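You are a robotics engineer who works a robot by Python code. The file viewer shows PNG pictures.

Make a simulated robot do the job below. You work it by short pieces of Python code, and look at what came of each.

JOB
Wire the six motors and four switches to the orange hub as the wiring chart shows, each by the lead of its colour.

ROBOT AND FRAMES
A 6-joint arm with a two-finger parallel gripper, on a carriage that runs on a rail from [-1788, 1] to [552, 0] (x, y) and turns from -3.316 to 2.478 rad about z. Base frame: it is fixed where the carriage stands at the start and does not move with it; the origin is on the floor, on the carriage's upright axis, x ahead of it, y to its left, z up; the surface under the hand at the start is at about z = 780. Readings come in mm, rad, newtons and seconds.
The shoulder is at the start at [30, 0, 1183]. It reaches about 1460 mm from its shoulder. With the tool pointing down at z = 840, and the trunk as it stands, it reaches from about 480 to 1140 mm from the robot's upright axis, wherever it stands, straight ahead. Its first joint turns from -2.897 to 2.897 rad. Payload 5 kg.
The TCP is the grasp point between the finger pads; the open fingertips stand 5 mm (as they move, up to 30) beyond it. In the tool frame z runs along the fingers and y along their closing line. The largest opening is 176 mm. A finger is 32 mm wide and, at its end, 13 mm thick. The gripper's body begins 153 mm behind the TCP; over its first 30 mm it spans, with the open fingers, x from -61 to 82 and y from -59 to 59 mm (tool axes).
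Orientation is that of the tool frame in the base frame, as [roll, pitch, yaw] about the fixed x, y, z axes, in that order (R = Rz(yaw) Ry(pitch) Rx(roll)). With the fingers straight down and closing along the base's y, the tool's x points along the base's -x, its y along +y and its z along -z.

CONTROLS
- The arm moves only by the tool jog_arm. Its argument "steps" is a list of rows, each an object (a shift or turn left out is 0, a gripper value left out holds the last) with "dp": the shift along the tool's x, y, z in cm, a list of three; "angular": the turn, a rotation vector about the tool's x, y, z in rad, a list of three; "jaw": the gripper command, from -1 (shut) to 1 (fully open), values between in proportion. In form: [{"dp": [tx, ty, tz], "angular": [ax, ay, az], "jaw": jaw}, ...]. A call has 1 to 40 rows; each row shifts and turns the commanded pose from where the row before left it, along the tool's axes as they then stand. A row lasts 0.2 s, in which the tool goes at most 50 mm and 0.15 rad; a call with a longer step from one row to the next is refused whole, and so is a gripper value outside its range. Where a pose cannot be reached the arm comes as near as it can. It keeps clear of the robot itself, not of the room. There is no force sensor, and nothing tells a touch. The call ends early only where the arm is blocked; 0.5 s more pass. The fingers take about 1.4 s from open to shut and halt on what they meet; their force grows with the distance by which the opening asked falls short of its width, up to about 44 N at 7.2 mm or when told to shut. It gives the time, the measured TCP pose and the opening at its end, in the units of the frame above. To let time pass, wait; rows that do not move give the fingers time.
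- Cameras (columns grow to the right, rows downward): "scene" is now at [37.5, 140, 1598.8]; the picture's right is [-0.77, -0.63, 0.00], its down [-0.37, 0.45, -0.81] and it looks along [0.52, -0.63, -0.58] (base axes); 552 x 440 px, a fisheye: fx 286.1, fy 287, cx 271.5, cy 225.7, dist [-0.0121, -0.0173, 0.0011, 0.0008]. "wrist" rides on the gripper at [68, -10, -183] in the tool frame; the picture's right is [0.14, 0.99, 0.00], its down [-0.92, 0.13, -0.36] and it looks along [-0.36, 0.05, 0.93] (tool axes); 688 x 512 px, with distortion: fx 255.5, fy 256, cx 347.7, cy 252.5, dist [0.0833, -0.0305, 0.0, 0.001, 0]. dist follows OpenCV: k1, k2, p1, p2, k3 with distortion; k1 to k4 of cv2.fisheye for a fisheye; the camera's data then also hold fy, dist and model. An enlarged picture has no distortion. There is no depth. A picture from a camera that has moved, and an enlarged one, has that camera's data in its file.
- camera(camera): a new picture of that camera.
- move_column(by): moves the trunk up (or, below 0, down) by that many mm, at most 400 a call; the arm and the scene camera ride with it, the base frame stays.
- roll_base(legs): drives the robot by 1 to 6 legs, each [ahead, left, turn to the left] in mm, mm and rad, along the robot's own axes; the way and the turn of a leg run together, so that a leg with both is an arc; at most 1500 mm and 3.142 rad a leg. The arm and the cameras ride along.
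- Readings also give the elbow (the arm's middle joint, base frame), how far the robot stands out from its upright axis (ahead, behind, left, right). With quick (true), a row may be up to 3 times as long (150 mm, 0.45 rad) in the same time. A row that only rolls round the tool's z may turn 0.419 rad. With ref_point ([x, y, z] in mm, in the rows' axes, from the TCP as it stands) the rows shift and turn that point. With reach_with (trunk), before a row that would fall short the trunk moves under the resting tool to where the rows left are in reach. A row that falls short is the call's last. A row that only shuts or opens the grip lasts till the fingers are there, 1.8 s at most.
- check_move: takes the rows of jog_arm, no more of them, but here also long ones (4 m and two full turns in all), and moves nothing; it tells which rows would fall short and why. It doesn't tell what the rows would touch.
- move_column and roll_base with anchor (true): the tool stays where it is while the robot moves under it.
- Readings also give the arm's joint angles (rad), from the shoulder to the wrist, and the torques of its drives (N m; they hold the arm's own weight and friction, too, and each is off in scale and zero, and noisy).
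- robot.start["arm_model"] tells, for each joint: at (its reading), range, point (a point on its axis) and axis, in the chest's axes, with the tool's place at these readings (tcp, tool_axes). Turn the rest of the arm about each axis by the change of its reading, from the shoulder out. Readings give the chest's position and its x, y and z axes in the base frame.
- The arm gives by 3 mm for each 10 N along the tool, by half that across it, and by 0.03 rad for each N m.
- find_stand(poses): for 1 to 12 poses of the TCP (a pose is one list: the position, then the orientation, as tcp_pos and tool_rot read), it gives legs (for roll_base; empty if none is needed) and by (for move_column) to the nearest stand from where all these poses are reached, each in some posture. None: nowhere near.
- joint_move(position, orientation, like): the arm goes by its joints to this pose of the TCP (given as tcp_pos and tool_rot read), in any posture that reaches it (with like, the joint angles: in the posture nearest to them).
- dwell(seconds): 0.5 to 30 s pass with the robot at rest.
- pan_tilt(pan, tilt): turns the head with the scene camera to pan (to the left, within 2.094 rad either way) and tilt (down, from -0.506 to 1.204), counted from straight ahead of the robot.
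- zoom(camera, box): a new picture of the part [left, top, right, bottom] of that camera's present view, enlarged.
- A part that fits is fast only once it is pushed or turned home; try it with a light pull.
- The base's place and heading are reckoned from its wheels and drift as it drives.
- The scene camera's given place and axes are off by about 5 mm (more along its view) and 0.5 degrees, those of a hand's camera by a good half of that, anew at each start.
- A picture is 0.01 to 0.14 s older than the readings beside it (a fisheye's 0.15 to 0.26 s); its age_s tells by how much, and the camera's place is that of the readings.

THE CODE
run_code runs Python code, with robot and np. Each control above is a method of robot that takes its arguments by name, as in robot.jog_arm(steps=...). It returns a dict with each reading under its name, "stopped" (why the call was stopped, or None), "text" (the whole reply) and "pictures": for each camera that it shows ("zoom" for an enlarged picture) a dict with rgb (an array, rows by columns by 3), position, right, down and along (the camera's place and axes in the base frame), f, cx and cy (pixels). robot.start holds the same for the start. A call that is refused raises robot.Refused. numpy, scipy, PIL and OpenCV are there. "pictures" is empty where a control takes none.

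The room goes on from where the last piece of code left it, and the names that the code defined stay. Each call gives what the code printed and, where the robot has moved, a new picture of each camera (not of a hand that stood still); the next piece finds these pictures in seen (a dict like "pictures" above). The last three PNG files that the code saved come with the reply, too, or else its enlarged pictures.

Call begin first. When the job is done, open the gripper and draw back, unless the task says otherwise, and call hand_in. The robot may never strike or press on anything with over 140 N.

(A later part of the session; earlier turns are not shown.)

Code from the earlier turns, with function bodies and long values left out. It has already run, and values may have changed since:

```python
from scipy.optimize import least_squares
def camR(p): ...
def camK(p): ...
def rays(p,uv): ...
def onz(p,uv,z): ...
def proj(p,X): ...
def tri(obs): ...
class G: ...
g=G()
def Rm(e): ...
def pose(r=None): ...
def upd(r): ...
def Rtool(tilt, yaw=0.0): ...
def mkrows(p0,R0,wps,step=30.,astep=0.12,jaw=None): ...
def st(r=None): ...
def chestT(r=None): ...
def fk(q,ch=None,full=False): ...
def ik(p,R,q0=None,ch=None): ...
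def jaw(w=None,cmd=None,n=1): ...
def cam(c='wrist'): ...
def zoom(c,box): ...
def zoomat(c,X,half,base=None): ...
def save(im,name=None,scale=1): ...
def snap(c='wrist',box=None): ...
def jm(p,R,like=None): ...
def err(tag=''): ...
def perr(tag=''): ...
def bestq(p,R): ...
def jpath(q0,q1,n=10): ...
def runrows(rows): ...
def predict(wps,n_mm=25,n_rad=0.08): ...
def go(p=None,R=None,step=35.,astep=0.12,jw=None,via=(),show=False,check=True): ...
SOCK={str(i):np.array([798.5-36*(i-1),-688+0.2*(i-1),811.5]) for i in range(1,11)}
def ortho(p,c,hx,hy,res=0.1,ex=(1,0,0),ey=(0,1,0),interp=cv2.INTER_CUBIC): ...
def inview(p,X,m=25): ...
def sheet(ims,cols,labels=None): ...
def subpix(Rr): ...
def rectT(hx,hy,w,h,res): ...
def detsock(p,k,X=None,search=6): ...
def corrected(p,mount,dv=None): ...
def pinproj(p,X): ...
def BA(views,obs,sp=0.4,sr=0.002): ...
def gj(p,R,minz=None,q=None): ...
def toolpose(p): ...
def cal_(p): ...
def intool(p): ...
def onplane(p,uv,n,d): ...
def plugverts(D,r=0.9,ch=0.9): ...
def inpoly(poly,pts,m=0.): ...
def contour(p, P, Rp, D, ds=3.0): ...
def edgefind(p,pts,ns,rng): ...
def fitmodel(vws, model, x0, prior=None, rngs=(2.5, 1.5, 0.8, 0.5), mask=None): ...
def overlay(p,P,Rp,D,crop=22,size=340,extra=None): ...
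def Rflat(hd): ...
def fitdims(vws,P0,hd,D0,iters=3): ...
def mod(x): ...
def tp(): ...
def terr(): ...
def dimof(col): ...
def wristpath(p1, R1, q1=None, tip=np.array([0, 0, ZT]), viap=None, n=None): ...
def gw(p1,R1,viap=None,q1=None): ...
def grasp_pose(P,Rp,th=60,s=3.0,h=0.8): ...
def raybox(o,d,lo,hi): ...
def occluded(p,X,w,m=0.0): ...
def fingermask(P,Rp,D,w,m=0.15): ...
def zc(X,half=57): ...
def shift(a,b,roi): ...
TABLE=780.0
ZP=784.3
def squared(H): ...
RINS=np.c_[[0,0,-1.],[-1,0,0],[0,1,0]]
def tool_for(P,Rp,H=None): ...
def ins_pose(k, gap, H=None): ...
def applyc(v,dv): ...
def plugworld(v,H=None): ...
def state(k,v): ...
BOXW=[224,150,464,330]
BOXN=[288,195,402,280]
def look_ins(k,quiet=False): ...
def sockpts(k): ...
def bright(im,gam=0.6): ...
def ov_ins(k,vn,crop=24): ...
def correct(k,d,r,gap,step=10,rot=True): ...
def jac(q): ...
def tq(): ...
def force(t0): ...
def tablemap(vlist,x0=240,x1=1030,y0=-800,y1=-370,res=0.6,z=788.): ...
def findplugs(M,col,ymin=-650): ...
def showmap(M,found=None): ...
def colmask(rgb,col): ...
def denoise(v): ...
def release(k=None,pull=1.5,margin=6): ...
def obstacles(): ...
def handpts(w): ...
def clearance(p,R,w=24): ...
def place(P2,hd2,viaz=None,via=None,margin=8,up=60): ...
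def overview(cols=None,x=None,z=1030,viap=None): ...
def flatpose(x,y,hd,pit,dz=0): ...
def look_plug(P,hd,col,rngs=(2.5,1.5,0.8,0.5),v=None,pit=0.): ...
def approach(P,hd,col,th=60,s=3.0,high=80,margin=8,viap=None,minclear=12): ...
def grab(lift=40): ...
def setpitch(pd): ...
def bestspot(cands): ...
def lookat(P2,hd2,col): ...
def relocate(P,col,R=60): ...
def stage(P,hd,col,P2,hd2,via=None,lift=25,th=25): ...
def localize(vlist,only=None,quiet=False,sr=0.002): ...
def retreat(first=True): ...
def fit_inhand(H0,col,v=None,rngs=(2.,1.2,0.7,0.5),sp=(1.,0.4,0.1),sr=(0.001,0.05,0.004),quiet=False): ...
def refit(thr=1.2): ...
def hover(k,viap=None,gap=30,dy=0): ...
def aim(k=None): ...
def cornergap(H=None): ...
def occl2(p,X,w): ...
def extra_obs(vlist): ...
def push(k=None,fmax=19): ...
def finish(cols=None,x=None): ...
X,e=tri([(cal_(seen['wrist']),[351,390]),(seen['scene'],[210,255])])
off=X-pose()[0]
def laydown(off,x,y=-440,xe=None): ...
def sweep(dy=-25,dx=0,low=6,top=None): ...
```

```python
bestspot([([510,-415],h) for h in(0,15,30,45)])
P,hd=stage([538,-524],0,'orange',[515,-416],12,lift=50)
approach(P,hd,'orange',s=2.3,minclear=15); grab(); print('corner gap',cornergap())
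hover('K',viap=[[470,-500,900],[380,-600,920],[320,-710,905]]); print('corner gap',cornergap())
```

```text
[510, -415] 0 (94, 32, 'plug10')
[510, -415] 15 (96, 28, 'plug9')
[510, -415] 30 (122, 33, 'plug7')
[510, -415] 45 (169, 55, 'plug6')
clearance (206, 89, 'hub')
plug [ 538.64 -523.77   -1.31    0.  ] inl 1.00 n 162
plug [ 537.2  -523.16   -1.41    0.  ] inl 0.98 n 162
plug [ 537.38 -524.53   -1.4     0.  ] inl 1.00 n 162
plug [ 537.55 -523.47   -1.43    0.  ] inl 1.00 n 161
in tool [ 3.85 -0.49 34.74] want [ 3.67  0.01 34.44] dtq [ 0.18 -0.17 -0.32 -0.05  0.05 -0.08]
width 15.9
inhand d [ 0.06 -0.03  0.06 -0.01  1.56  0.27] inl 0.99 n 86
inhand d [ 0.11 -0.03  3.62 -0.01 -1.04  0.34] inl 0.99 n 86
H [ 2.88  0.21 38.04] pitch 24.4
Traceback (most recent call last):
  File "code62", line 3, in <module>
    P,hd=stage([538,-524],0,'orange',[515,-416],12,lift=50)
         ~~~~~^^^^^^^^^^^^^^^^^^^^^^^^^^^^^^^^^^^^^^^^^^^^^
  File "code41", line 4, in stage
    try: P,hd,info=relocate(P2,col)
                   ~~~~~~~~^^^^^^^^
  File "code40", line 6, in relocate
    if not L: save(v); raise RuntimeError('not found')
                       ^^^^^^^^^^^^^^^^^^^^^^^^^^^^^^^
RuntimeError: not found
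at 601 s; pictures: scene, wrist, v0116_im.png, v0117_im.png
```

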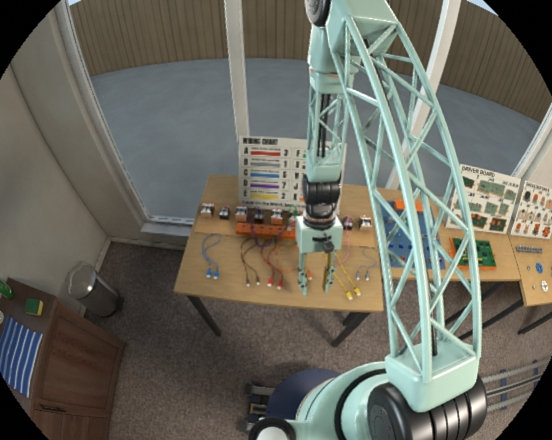

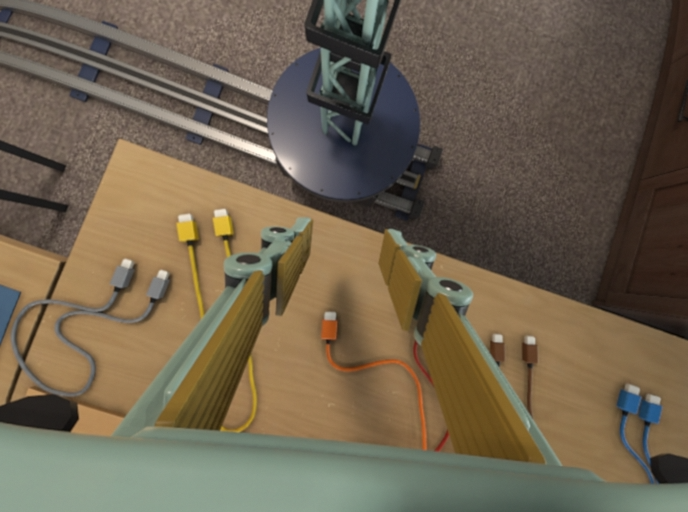

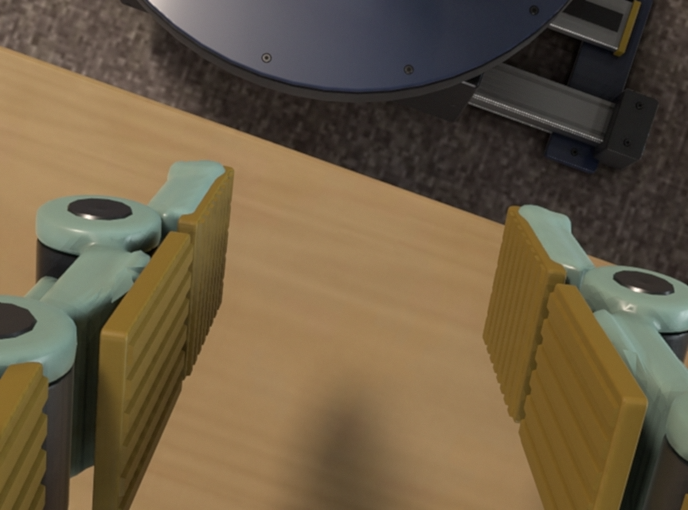

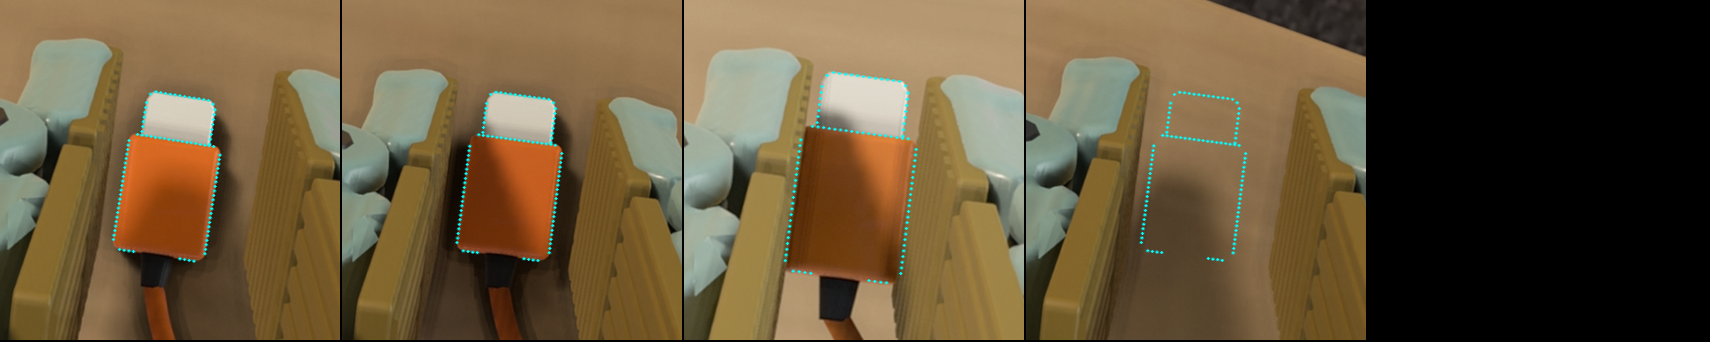

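```python
def fitmodel(vws,model,x0,prior=None,rngs=(2.5,1.5,0.8,0.5),mask=None):
    x=np.array(x0,float)
    for rg in rngs:
        P,Rp,D=model(x); data=[]
        for p in vws:
            sc=p['f']/np.linalg.norm(P-p['position'])
            cs=contour(p,P,Rp,D,ds=max(1.5,0.5*sc))
            if mask is not None: cs=[c for c in cs if mask(p,c)]
            pts=np.array([c[4] for c in cs]);ns=np.array([c[5] for c in cs])
            d,gm=edgefind(p,pts,ns,max(2,rg*sc))
            h,w=p['rgb'].shape[:2]
            ok=(gm>5)&(pts[:,0]>2)&(pts[:,0]<w-3)&(pts[:,1]>2)&(pts[:,1]<h-3)
            idx=np.array([c[:4] for c in cs])[ok]
            data.append((p,idx,(pts+ns*d[:,None])[ok],ns[ok],sc))
        def raw(x):
            P,Rp,D=model(x); b,t=plugverts(D); V=np.r_[b,t]@Rp.T+P; r=[]
            for p,idx,tg,ns,sc in data:
                off=(idx[:,0]*len(b)).astype(int); U=proj(p,V); tt=idx[:,3:4]
                u=U[off+idx[:,1].astype(int)]*(1-tt)+U[off+idx[:,2].astype(int)]*tt
                r.append(((u-tg)*ns).sum(1)/sc)
            return np.concatenate(r)
        def f(x):
            r=raw(x)/(0.12*max(1,rg)); r=np.sign(r)*np.sqrt(np.log1p(r*r))
            return r if prior is None else np.r_[r,prior(x)]
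        s=least_squares(f,x); x=s.x
    res=raw(x)
    return x,dict(n=len(res),inl=float(np.mean(np.abs(res)<0.2)),med=float(np.median(np.abs(res))))
g.ov=[]; P0=onz(cal_(seen['wrist']),[[330,320]],787)[0]; print(P0)
P,hd,info=relocate(P0,'orange')
print(clearance(*grasp_pose(np.r_[P[:2],ZP],Rflat(hd),47,2,0.6)))
approach(P,hd,'orange',th=47,s=2.0,minclear=25); grab(); print('corner gap',cornergap())
hover('K',viap=[[470,-520,910],[380,-610,925],[320,-710,905]]); print('corner gap',cornergap()); st()
```

```text
[ 530.68 -501.03  787.  ]
plug [ 530.49 -501.24   15.23    0.  ] inl 1.00 n 180
clearance (19, 0, 'plug6')
(91, 36, 'plug8')
clearance (91, 36, 'plug8')
plug [ 527.71 -501.46   15.33    0.  ] inl 1.00 n 166
plug [ 528.85 -499.65    6.31    4.01] inl 0.66 n 82
Traceback (most recent call last):
  File "code63", line 32, in <module>
    approach(P,hd,'orange',th=47,s=2.0,minclear=25); grab(); print('corner gap',cornergap())
                                                     ~~~~^^
  File "code37", line 34, in grab
    if info['inl']<0.7: g.ov.append(overlay(v,P,info['Rp'],D,crop=30)); save(sheet(g.ov,3)); save(v); raise RuntimeError('poor fit')
                                                                                                      ^^^^^^^^^^^^^^^^^^^^^^^^^^^^^^
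RuntimeError: poor fit
at 606 s; pictures: scene, wrist, v0118_im.png, v0119_im.png
```

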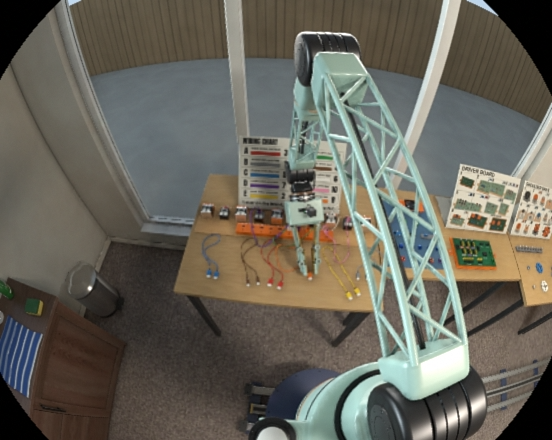

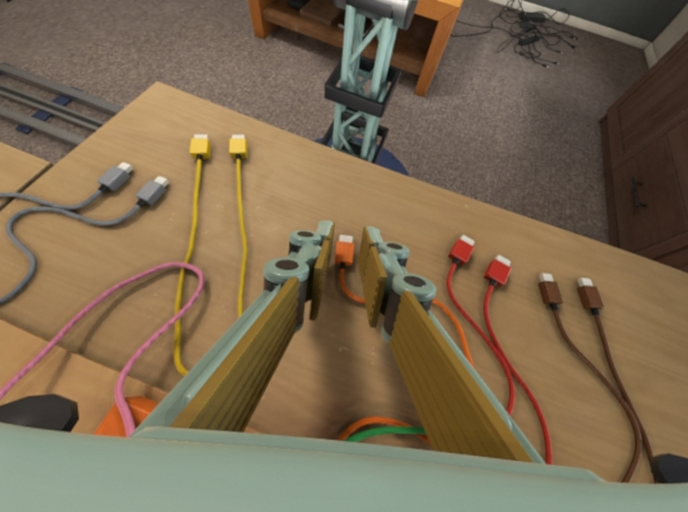

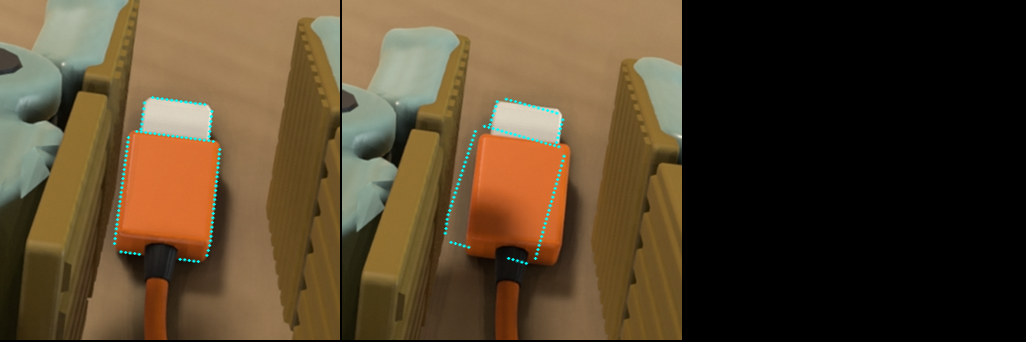

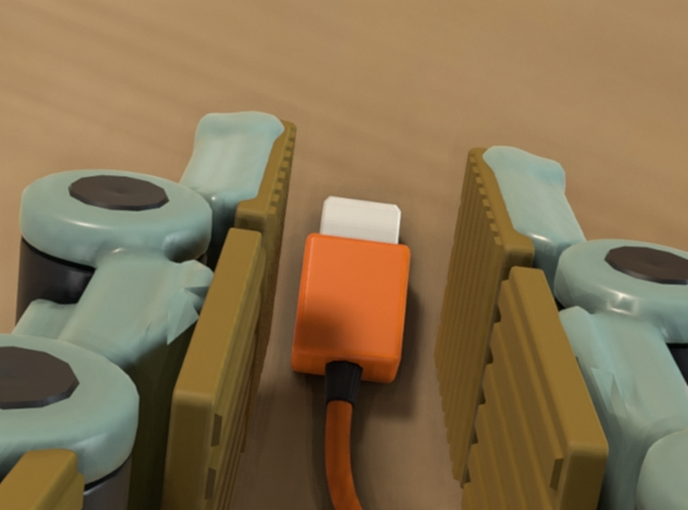

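```python
_lp=look_plug
def look_plug(P,hd,col,rngs=(3,1.8,0.9,0.5),v=None,pit=0.):
    out=_lp(P,hd,col,rngs,v,pit); v=out[2]
    def sc(o): return o[3]['inl']*min(1,o[3]['n']/115)
    if sc(out)<0.78:
        Rp=Rflat(hd)
        for da,dw in [(0,3),(0,-3),(3,0),(-3,0),(3,3),(3,-3),(-3,3),(-3,-3)]:
            o=_lp(np.array(P)+Rp[:,0]*da+Rp[:,1]*dw,hd,col,rngs,v,pit)
            if sc(o)>sc(out): out=o
            if sc(out)>0.85: break
    return out
grab(); print('corner gap',cornergap())
hover('K',viap=[[470,-520,910],[380,-610,925],[320,-710,905]]); print('corner gap',cornergap()); st()
```

```text
plug [ 529.15 -501.48   15.53    0.  ] inl 0.99 n 164
plug [ 528.76 -500.67   15.42    0.  ] inl 0.98 n 163
plug [ 529.62 -501.03   15.25    0.  ] inl 0.93 n 163
in tool [-1.09 -0.04 39.92] want [-1.06  0.09 39.98] dtq [ 0.01  0.47 -1.35  0.11  0.02 -0.07]
width 16.3
inhand d [-0.21 -0.15 -0.04  0.    1.28  0.15] inl 1.00 n 81
inhand d [ 0.84  0.   -0.    0.    2.11 -0.11] inl 0.84 n 25
H [-1.11 -0.23 40.08] pitch 47.6
corner gap -3.5598383603202683
inhand d [ 1.    0.07  0.01 -0.    2.01 -0.27] inl 0.70 n 23
loc ['K', 'K', 'LJ', 'LK', 'IK'] [0.26 0.22 0.82] [-0.2 -1.9 -0.9] chi2 7.0
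K tip off [ 0.57  1.62 32.41] rot mrad [ 4.1 -0.3 -2.3]
corner gap -3.5598383603202683
t 616.9 p [ 312.9 -721.3  898.2] z [ 0.   -0.67 -0.74] y [ 1. -0.  0.] w 5.9 q [ 0.19  1.07  0.    2.42 -0.14 -1.08 -0.07] trunk [-300.0, 50.0]
at 617 s; pictures: scene, wrist, v0120_im.png, v0121_im.png
```

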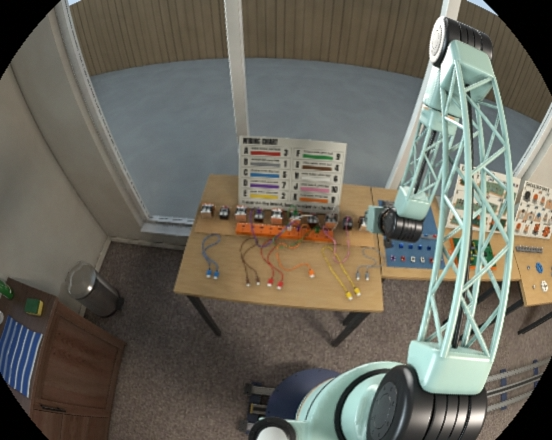

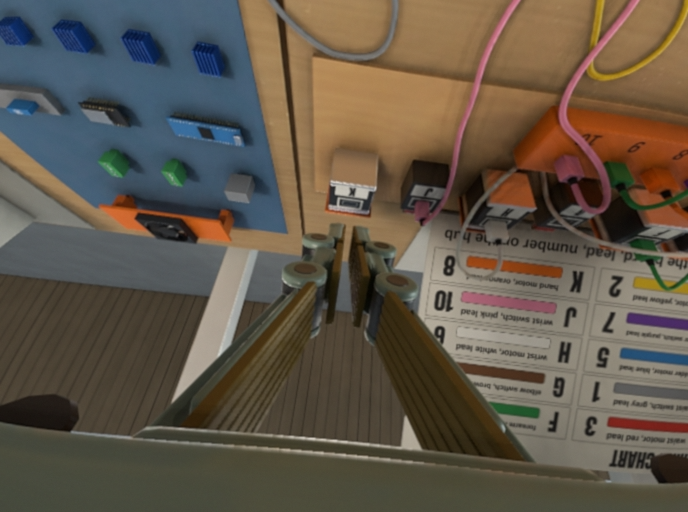

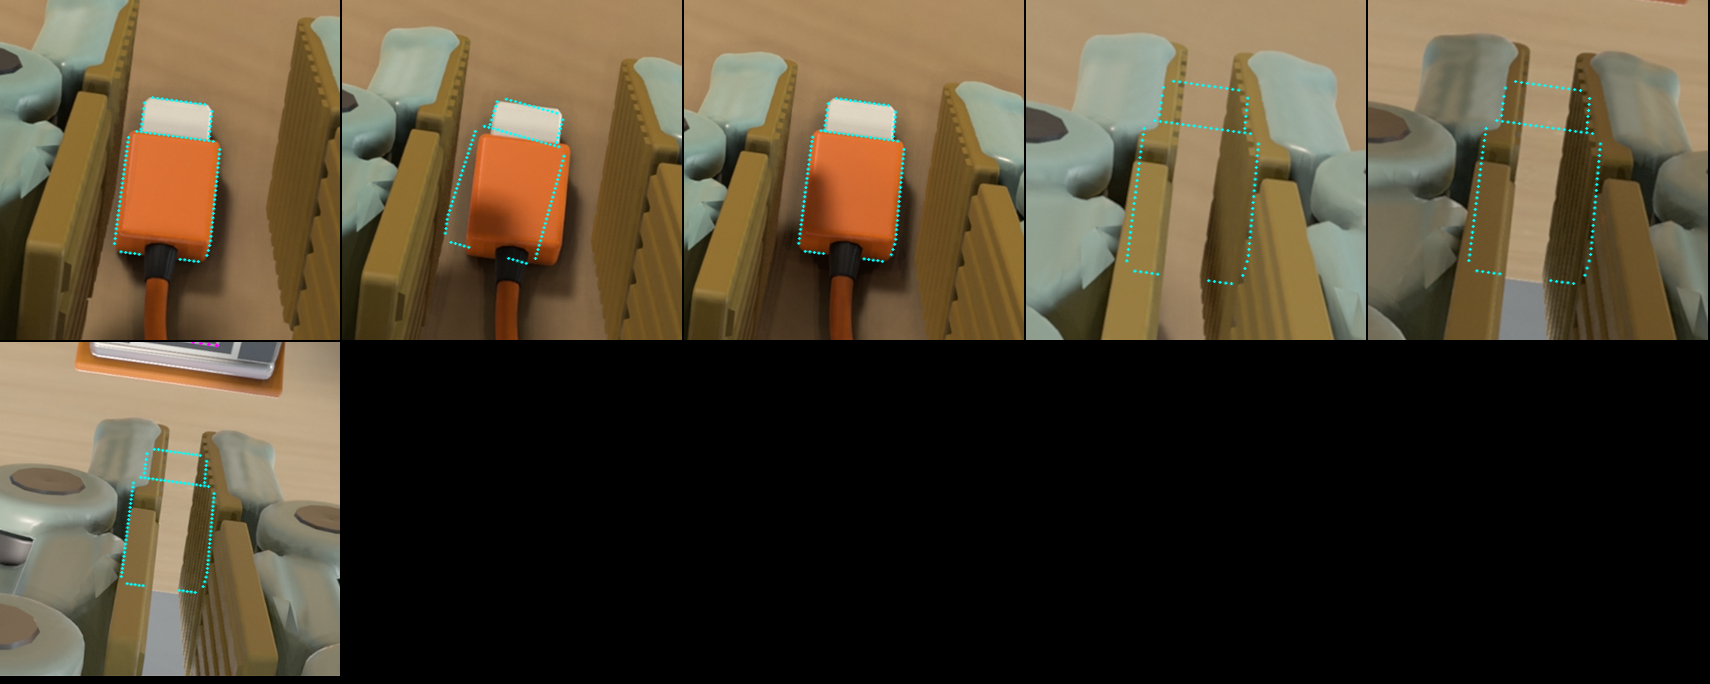

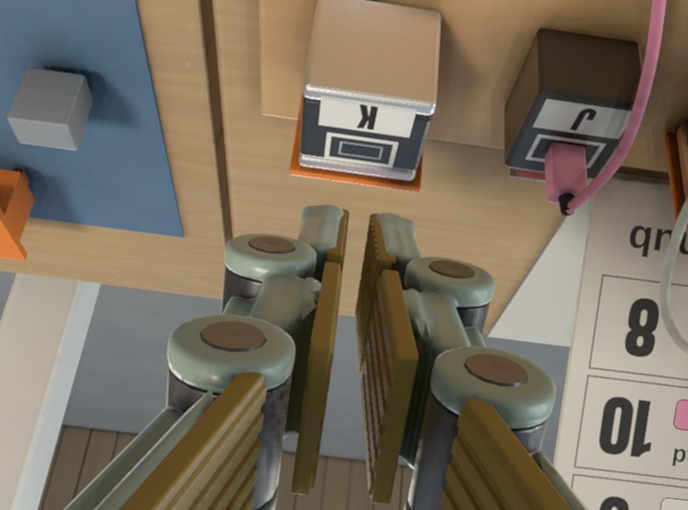

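```python
_grab=grab
def grab(lift=40):
    k=g.pk; P,hd,col,th,s,pit=k['P'],k['hd'],k['col'],k['th'],k['s'],k['pit']; D=dimof(col)
    def gp(): return grasp_pose(np.r_[P[:2],ZP],Rflat(hd),th,s,0.6)
    pg,Rg=gp(); go(pg+[0,0,9],Rg,step=10,check=False); t0=tq()
    for dz,gain in ((2.5,0.9),(0,0.6)):
        P,hd,v,info=look_plug(P,hd,col,v=denoise(zc(P)),pit=pit); pit=info['pit']
        if info['inl']<0.7: g.ov.append(overlay(v,P,info['Rp'],D,crop=30)); save(sheet(g.ov,3)); save(v); raise RuntimeError('poor fit')
        pg,Rg=gp(); tgt=g.cmd[0]+gain*(pg-v['tool'][0]); tgt[2]=pg[2]+dz
        go(tgt,Rg,step=5,check=False)
    dt=tq()-t0
    if abs(dt[4])>0.9: print('touching?',dt)
    P,hd,v,info=look_plug(P,hd,col,v=denoise(zc(P)),pit=pit); t,R=v['tool']; H0=(R.T@(P-t),R.T@info['Rp']); g.ov.append(overlay(v,P,info['Rp'],D,crop=30))
    print('in tool',H0[0],'want',Rg.T@(P-gp()[0]),'dtq',dt)
    jaw(max(0,D['W']-10)); w1=g.r['width']; upd(robot.dwell(seconds=0.6)); print('width',w1,g.r['width'])
    if abs(g.r['width']-D['W'])>1.0: save(sheet(g.ov,3)); save(zc(P)); raise RuntimeError('width off')
    H0=squared(H0); H1,v,o1,i1=fit_inhand(H0,col); g.ov.append(o1); g.H=H1; g.H0=H0
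    for dz in (6,lift-6):
        go(g.cmd[0]+[0,0,dz],step=4 if dz==6 else 12,check=False)
        H2,v,o2,i2=fit_inhand(g.H,col,sp=(0.5,0.2,0.1))
        if abs(g.r['width']-D['W'])>1.0 or i2['n']<35: g.ov.append(o2); save(sheet(g.ov,5)); save(v); raise RuntimeError('lost it, width %s'%g.r['width'])
        if i2['inl']>=0.85: g.H=H2
    g.ov.append(o2)
    print('H',g.H[0],'pitch %.1f'%np.degrees(np.arctan2(g.H[1][2,0],g.H[1][0,0])),'corner gap %.1f'%cornergap())
go(g.cmd[0]+[0,10,50]); overview(['orange'],x=580)
```

```text
orange [([524.0, -512.0], 18, 45, 19.4, 16.9)]
at 624 s; pictures: scene, wrist, v0122_im.png
```

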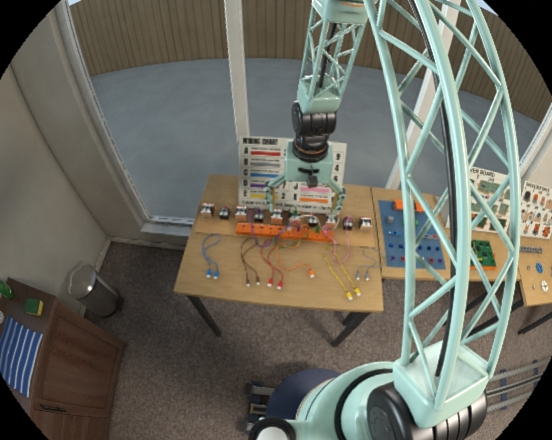

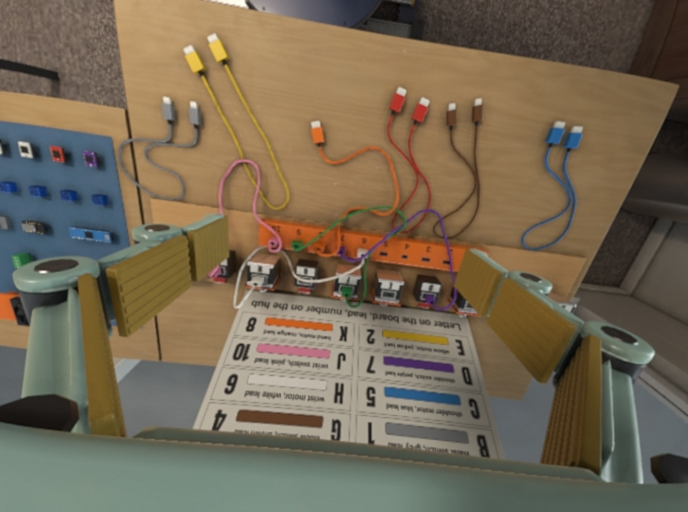

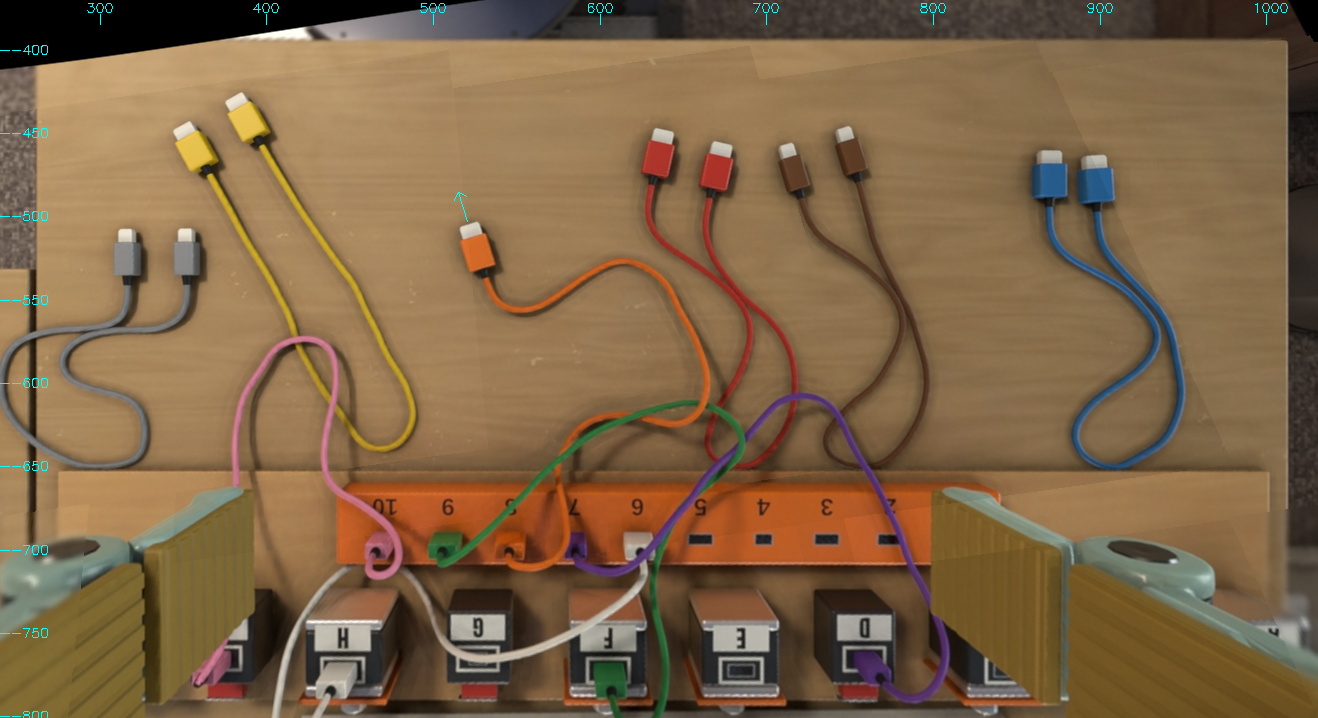

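```python
print(clearance(*grasp_pose(np.r_[524,-512,ZP],Rflat(18),52,4.5,0.6)))
approach(np.array([524,-512,ZP]),18,'orange',th=52,s=4.5,minclear=15); grab()
hover('K',viap=[[470,-530,910],[380,-610,925],[320,-710,905]]); print('corner gap',cornergap()); st()
```

```text
(58, 22, 'plug7')
clearance (58, 22, 'plug7')
plug [ 522.24 -511.34   17.46    0.  ] inl 1.00 n 160
plug [ 523.58 -511.18   17.49    0.  ] inl 1.00 n 161
plug [ 522.74 -511.59   17.48    0.  ] inl 0.95 n 161
plug [ 522.74 -512.27   17.4     0.  ] inl 0.97 n 160
in tool [-3.74 -0.13 40.08] want [-3.58  0.04 39.27] dtq [ 0.41 -0.77  0.28  0.24  0.1   0.  ]
width 16.1 16.1
inhand d [ 0.05  0.79 -0.03  0.    0.76  0.01] inl 1.00 n 79
inhand d [-0.01 -0.01 -0.03  0.    0.09 -0.08] inl 1.00 n 79
inhand d [ 0.02 -0.05  0.   -0.    0.43  0.02] inl 1.00 n 79
H [-4.59  0.06 39.91] pitch 52.8 corner gap -4.0
inhand d [-0.02  0.17 -0.01 -0.02 -1.63  0.18] inl 0.95 n 80
plug moved in hand; H [-4.52  0.01 39.69] pitch 51.9
loc ['K', 'K', 'LK', 'IK'] [ 0.65 -0.07 -0.05] [ 0.4 -0.9 -0.7] chi2 16.6
K tip off [ 0.09 -0.29 30.93] rot mrad [0.7 0.3 0.6]
corner gap -4.491335834199092
t 642.2 p [ 312.9 -722.   896. ] z [-0.   -0.62 -0.79] y [ 1.  0. -0.] w 16.1 q [ 0.18  1.04  0.    2.39 -0.14 -0.95 -0.07] trunk [-300.0, 50.0]
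at 642 s; pictures: scene, wrist, v0123_im.png, v0124_im.png
```

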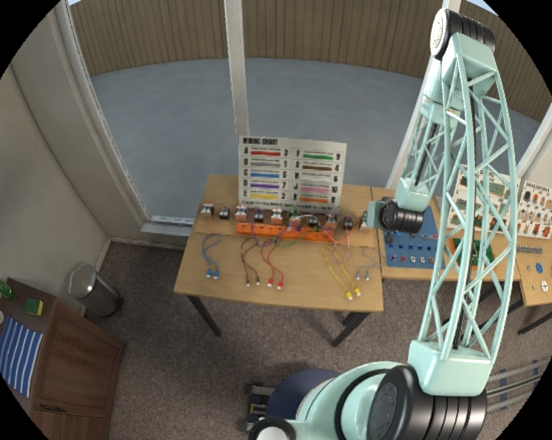

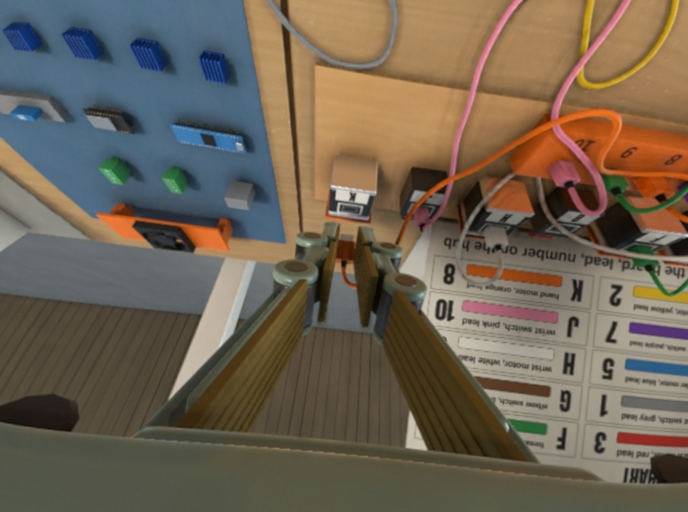

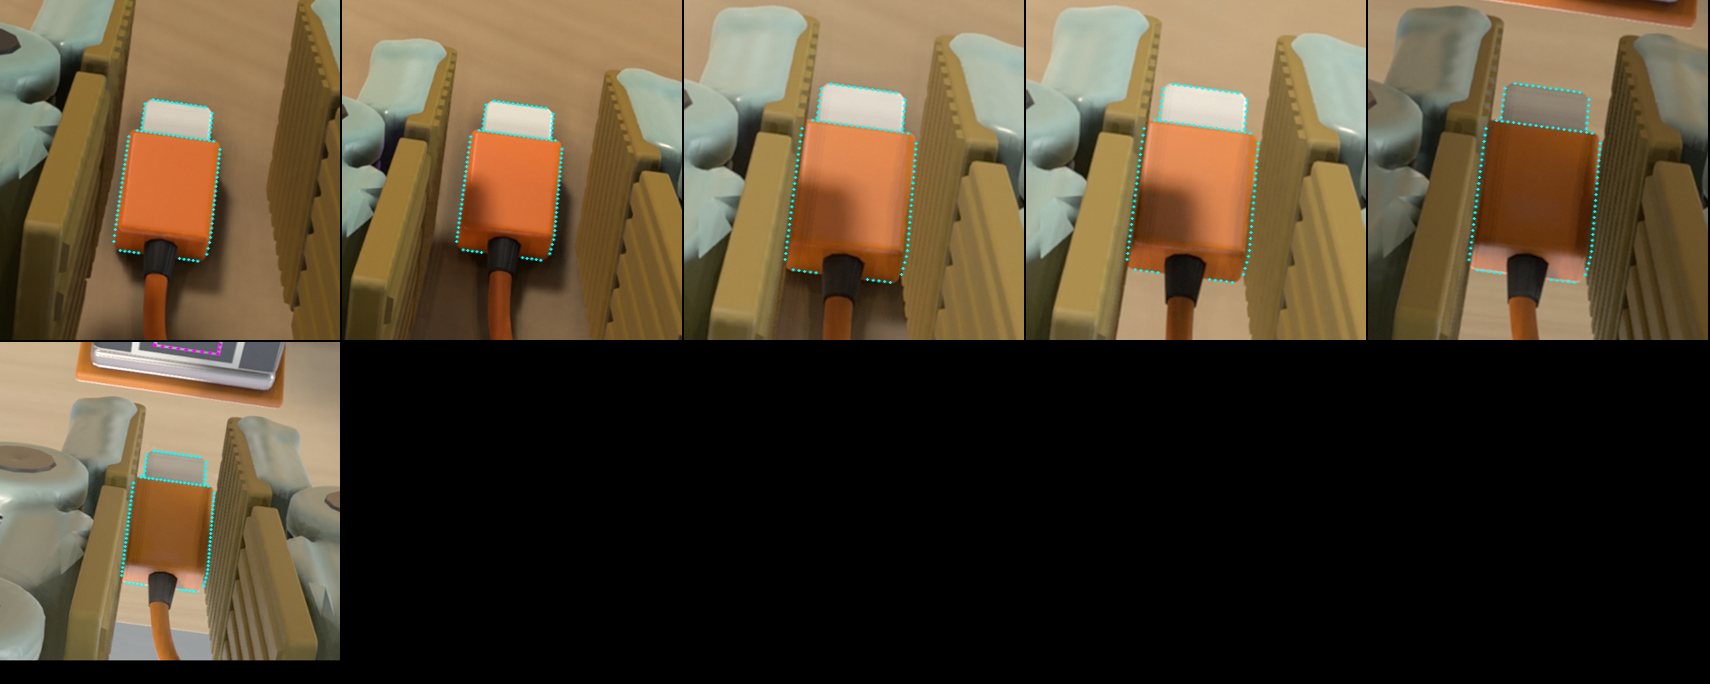

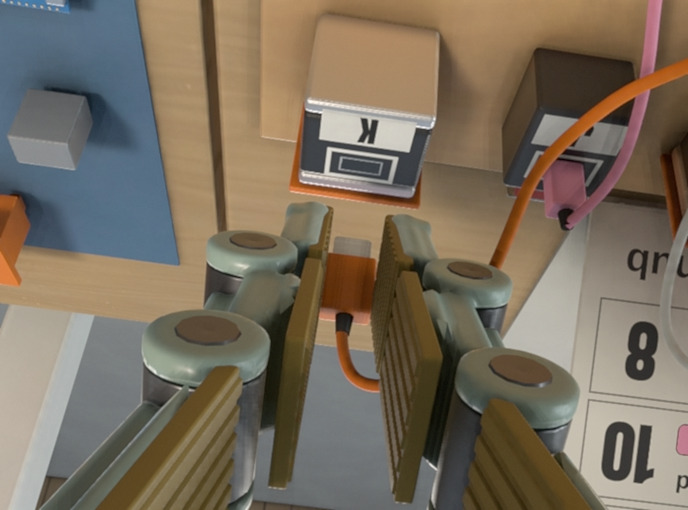

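```python
def look2(k):
    vw=cal_(zoom('wrist',BOXW)); vn=cal_(zoom('wrist',BOXN)); dv_,u=localize([vw,vn],quiet=True)
    if dv_ is not None: vn=applyc(vn,dv_); vw=applyc(vw,dv_)
    return vw,vn,u
def seat(k,col,vn,h0=0.):
    # height of the body's front face over the socket, with the plug on the slot's axis
    D=dict(dimof(col)); V=plugverts(D)
    def mod(x): return SOCK[k]+[x[0],0,x[1]],RINS,D
    def mk(p,c):
        X=V[c[0]][c[1]]*(1-c[3])+V[c[0]][c[2]]*c[3]
        return c[0]==0 and not occl2(p,SOCK[k]+[0,0,h0]+RINS@X,g.r['width'])[0]
    x,info=fitmodel([vn],mod,[0,h0],prior=lambda x:(x-[0,h0])/np.array([0.5,2]),rngs=(1.5,0.9,0.5),mask=mk)
    q=dict(vn); q['rgb']=bright(vn['rgb']); return x,info,overlay(q,mod(x)[0],RINS,dict(D,Lt=1.3),crop=24)
def regrip(k,hgt,th=65,s=4.0,h=-0.5):
    P=SOCK[k]+[0,0,hgt]; pg,Rg=grasp_pose(P,RINS,th,s,h)
    go(pg,Rg,step=4,astep=0.06,check=False)
    vw,vn,u=look2(k); x,info,o=seat(k,g.col,vn,hgt); print('front face %.2f mm up, inl %.2f'%(x[1],info['inl']),u); g.ov.append(o)
    if info['inl']>0.6: P=SOCK[k]+[0,0,x[1]]
    pg,Rg=grasp_pose(P,RINS,th,s,h); e=pg-vn['tool'][0]; print('e',e)
    if u and np.linalg.norm(e)>0.7: go(g.cmd[0]+0.7*e,check=False)
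    vw,vn,u=look2(k); t,R=vn['tool']; g.H=squared((R.T@(P-t),R.T@RINS)); print('corner gap %.1f'%cornergap()); g.hgt=P[2]-SOCK[k][2]
    g.ov.append(ov_ins(k,vn))
def push2(k,fmax=19):
    jaw(max(0,dimof(g.col)['W']-10)); upd(robot.dwell(seconds=0.6)); print('width',g.r['width'])
    t0=tq(); g.t0=t0; g.z0=g.cmd[0][2]+8.15-g.hgt
    for c in [-11,-13.5,-15.5,-17.5,-19.5,-21]:
        p=g.cmd[0].copy(); p[2]=g.z0+c; runrows(mkrows(g.cmd[0],g.cmd[1],[(p,g.cmd[1])],2)); g.cmd=(p,g.cmd[1])
        d,r,vw,vn,u=look_ins(k,quiet=True); F=force(t0); de=d[2]-0.93*d[1]; print(c,d.round(2),'eff %.2f'%de,'F',F.round(1),u)
        if F[2]>fmax or (de<-8.1 and c<=-17.5): break
    g.ov.append(ov_ins(k,vn)); g.vn=vn; return de
aim(); dep=push(fmax=14)
p=g.cmd[0].copy(); p[2]=g.z0+dep-2; go(p,step=3,check=False); jaw(23)
regrip('K',8.15+dep); save(sheet(g.ov,4)); save(bright(zoom('wrist',BOXW)['rgb'],0.8))
```

```text
loc ['LJ', 'LK', 'LK'] [-0.49 -0.76 -0.52] [-0.1  2.  -0.7] chi2 9.1
K tip off [ 1.21  1.55 10.23] rot mrad [-2.8  1.6  1.7]
loc ['LJ', 'LK', 'LK'] [ 0.18 -0.19  0.07] [-0.3  0.1  0.3] chi2 5.8
K tip off [1.44 1.33 3.08] rot mrad [-0.5  0.9  2.1]
loc ['LJ', 'LK', 'LK'] [-0.42 -0.73  0.  ] [-0.8  1.6 -0.4] chi2 3.1
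K tip off [0.38 0.29 3.09] rot mrad [0.1 1.3 2.6]
-2 [-0.15 -0.79 -0.95] eff -0.22 F [ 0.4 -1.3  0.3] ['LJ', 'LK', 'LK']
-5 [-0.33 -0.96 -2.58] eff -1.69 F [ 2.3 -0.1  5.4] ['LJ', 'LK', 'LK']
-8 [-0.21 -0.98 -3.66] eff -2.75 F [1.5 0.2 7.7] ['LJ', 'LK', 'LK']
-11 [-0.18 -0.92 -4.76] eff -3.90 F [ 1.3  1.6 15.6] ['LJ', 'LK', 'LK']
front face 3.29 mm up, inl 0.45 ['LJ']
e [-0.87 -1.44 -1.1 ]
corner gap 2.0
at 652 s; pictures: scene, wrist, v0125_im.png, v0126_im.png
```

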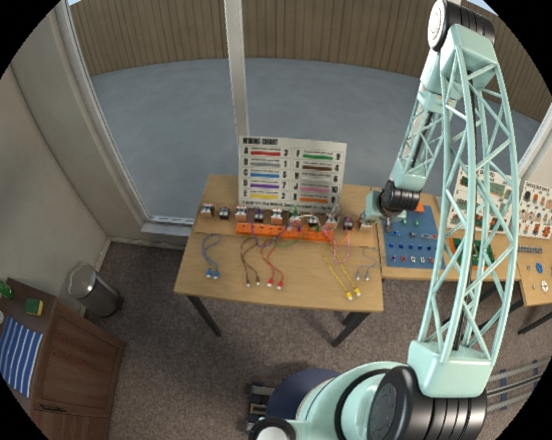

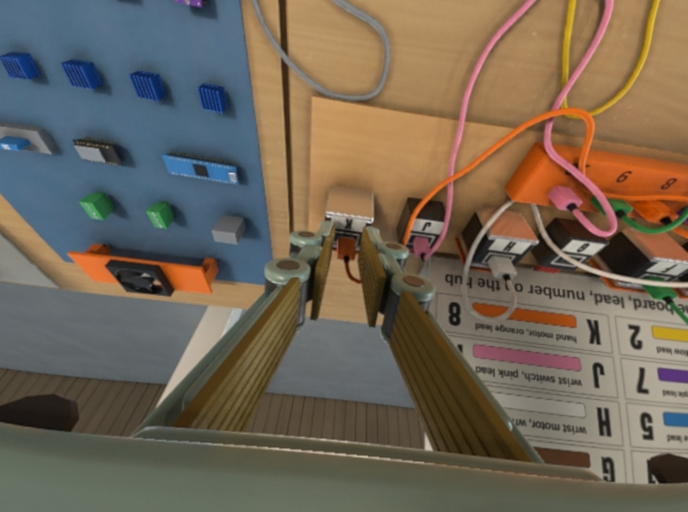

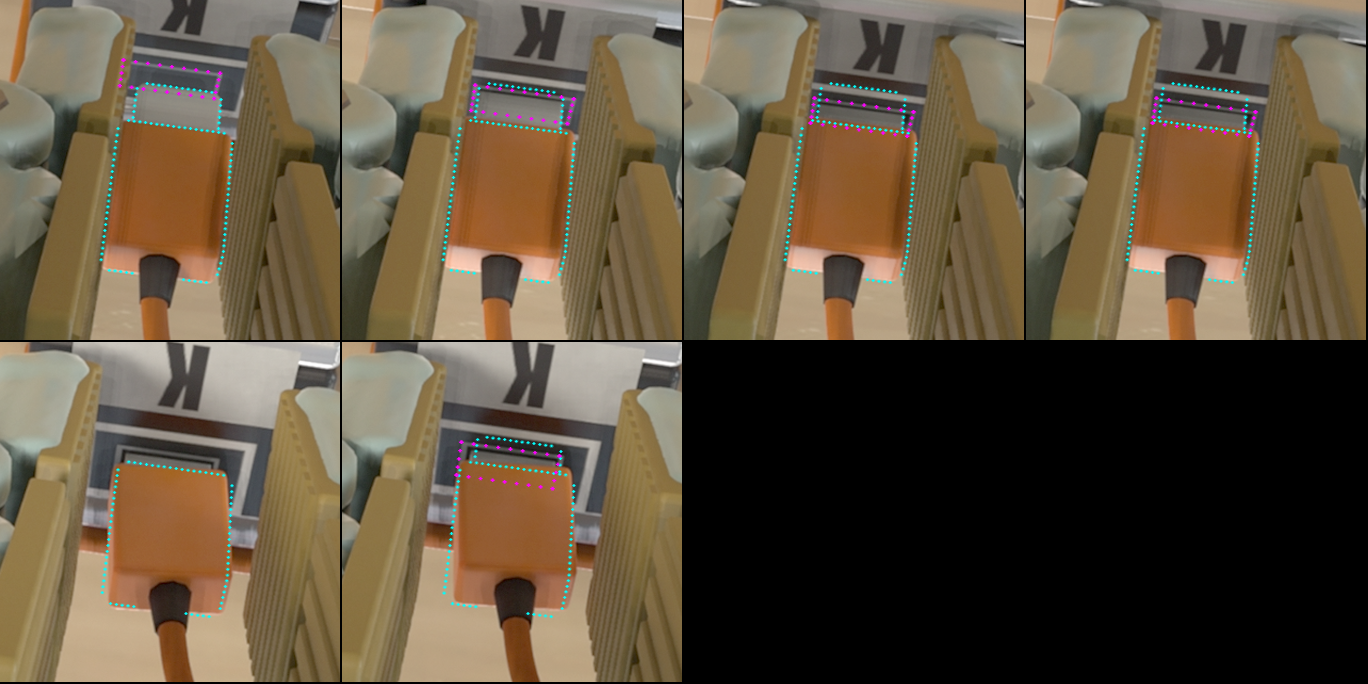

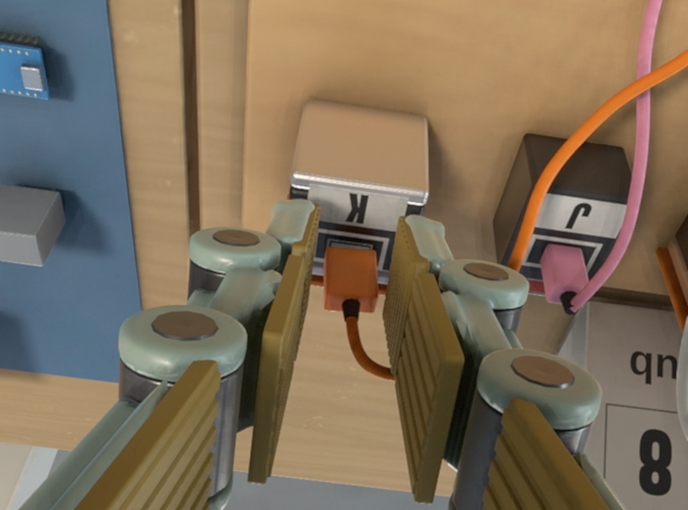

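```python
g.ov=[]; de=push2('K')
if de<-7.8: release('K'); retreat(); overview(x=600); save(zoom('scene',[225,180,395,320]))
else: save(sheet(g.ov,3)); save(bright(g.vn['rgb']))
```

```text
width 16.2
-11 [ 1.11  0.98 -6.23] eff -7.14 F [-1.   0.2  9.6] ['LJ']
-13.5 [ 1.25  0.65 -6.7 ] eff -7.31 F [-1.3  1.3 15.9] ['LJ']
-15.5 [ 1.25  0.64 -6.78] eff -7.37 F [-0.9  0.4 17. ] ['LJ']
-17.5 [ 0.46  0.82 -6.95] eff -7.72 F [-2.1  1.8 24. ] ['LJ']
at 660 s; pictures: scene, wrist, v0127_im.png, v0128_im.png
```

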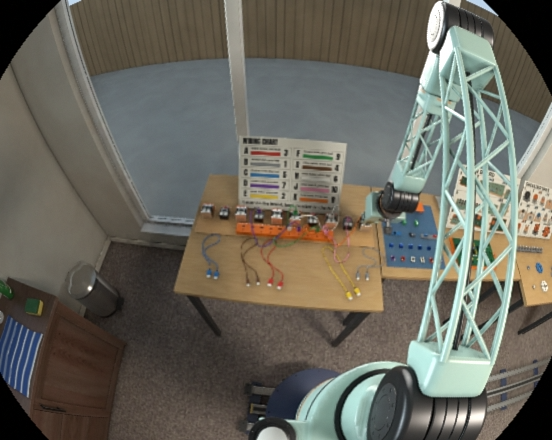

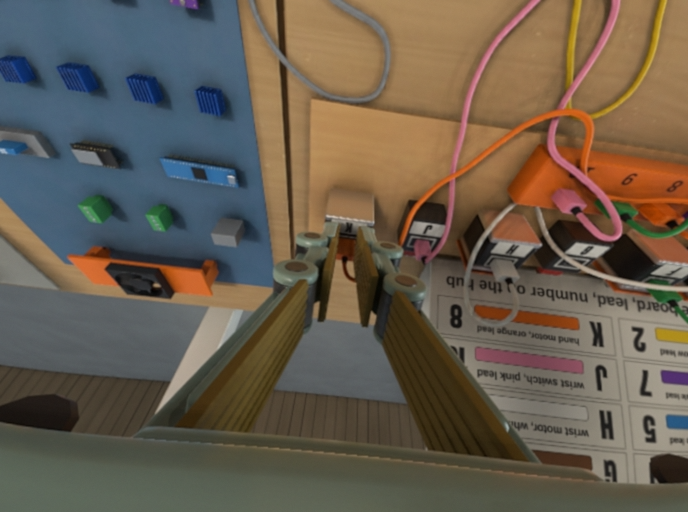

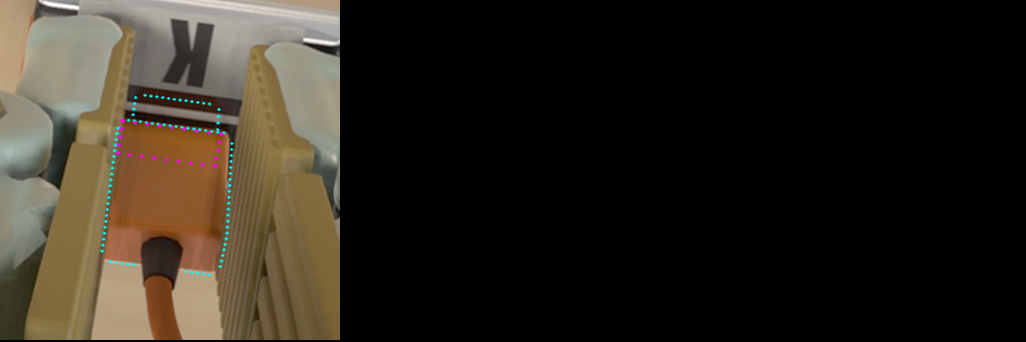

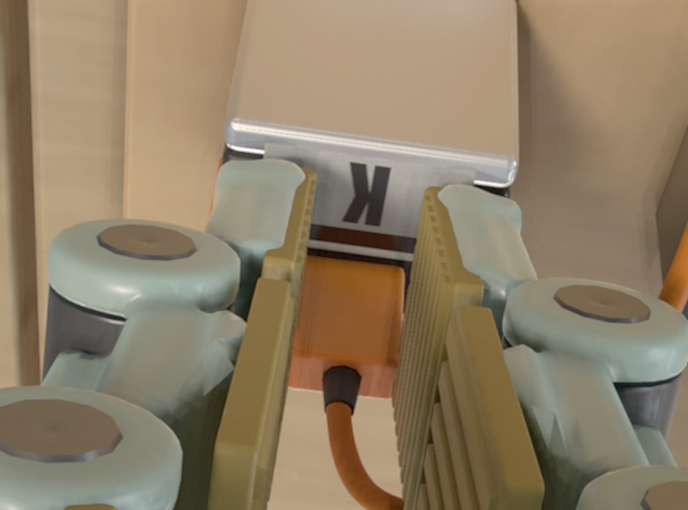

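```python
g.z0=g.cmd[0][2]+17.5+0.5
release('K'); retreat(); overview(x=600); save(zoom('scene',[225,180,395,320]))
```

```text
pull [ 0.28  1.19 -6.27] F [-3.  -1.8 -4.5]
red [([635.0, -456.0], -11, 54, 19.8, 14.7), ([671.0, -464.0], -13, 55, 19.4, 15.1)]
grey [([316.0, -515.0], 0, 70, 21.0, 15.6), ([351.0, -515.0], 0, 67, 20.4, 15.0)]
blue [([868.0, -469.0], 0, 47, 20.4, 18.6), ([895.0, -472.0], 4, 43, 20.4, 19.7)]
yellow [([383.0, -435.0], 28, 53, 19.3, 16.7), ([351.0, -452.0], 29, 57, 20.0, 16.9)]
brown [([747.0, -455.0], 18, 59, 19.7, 13.9), ([713.0, -465.0], 17, 60, 19.8, 13.4)]
at 672 s; pictures: scene, wrist, v0129_im.png, v0130_im.png, v0131_im.png
```

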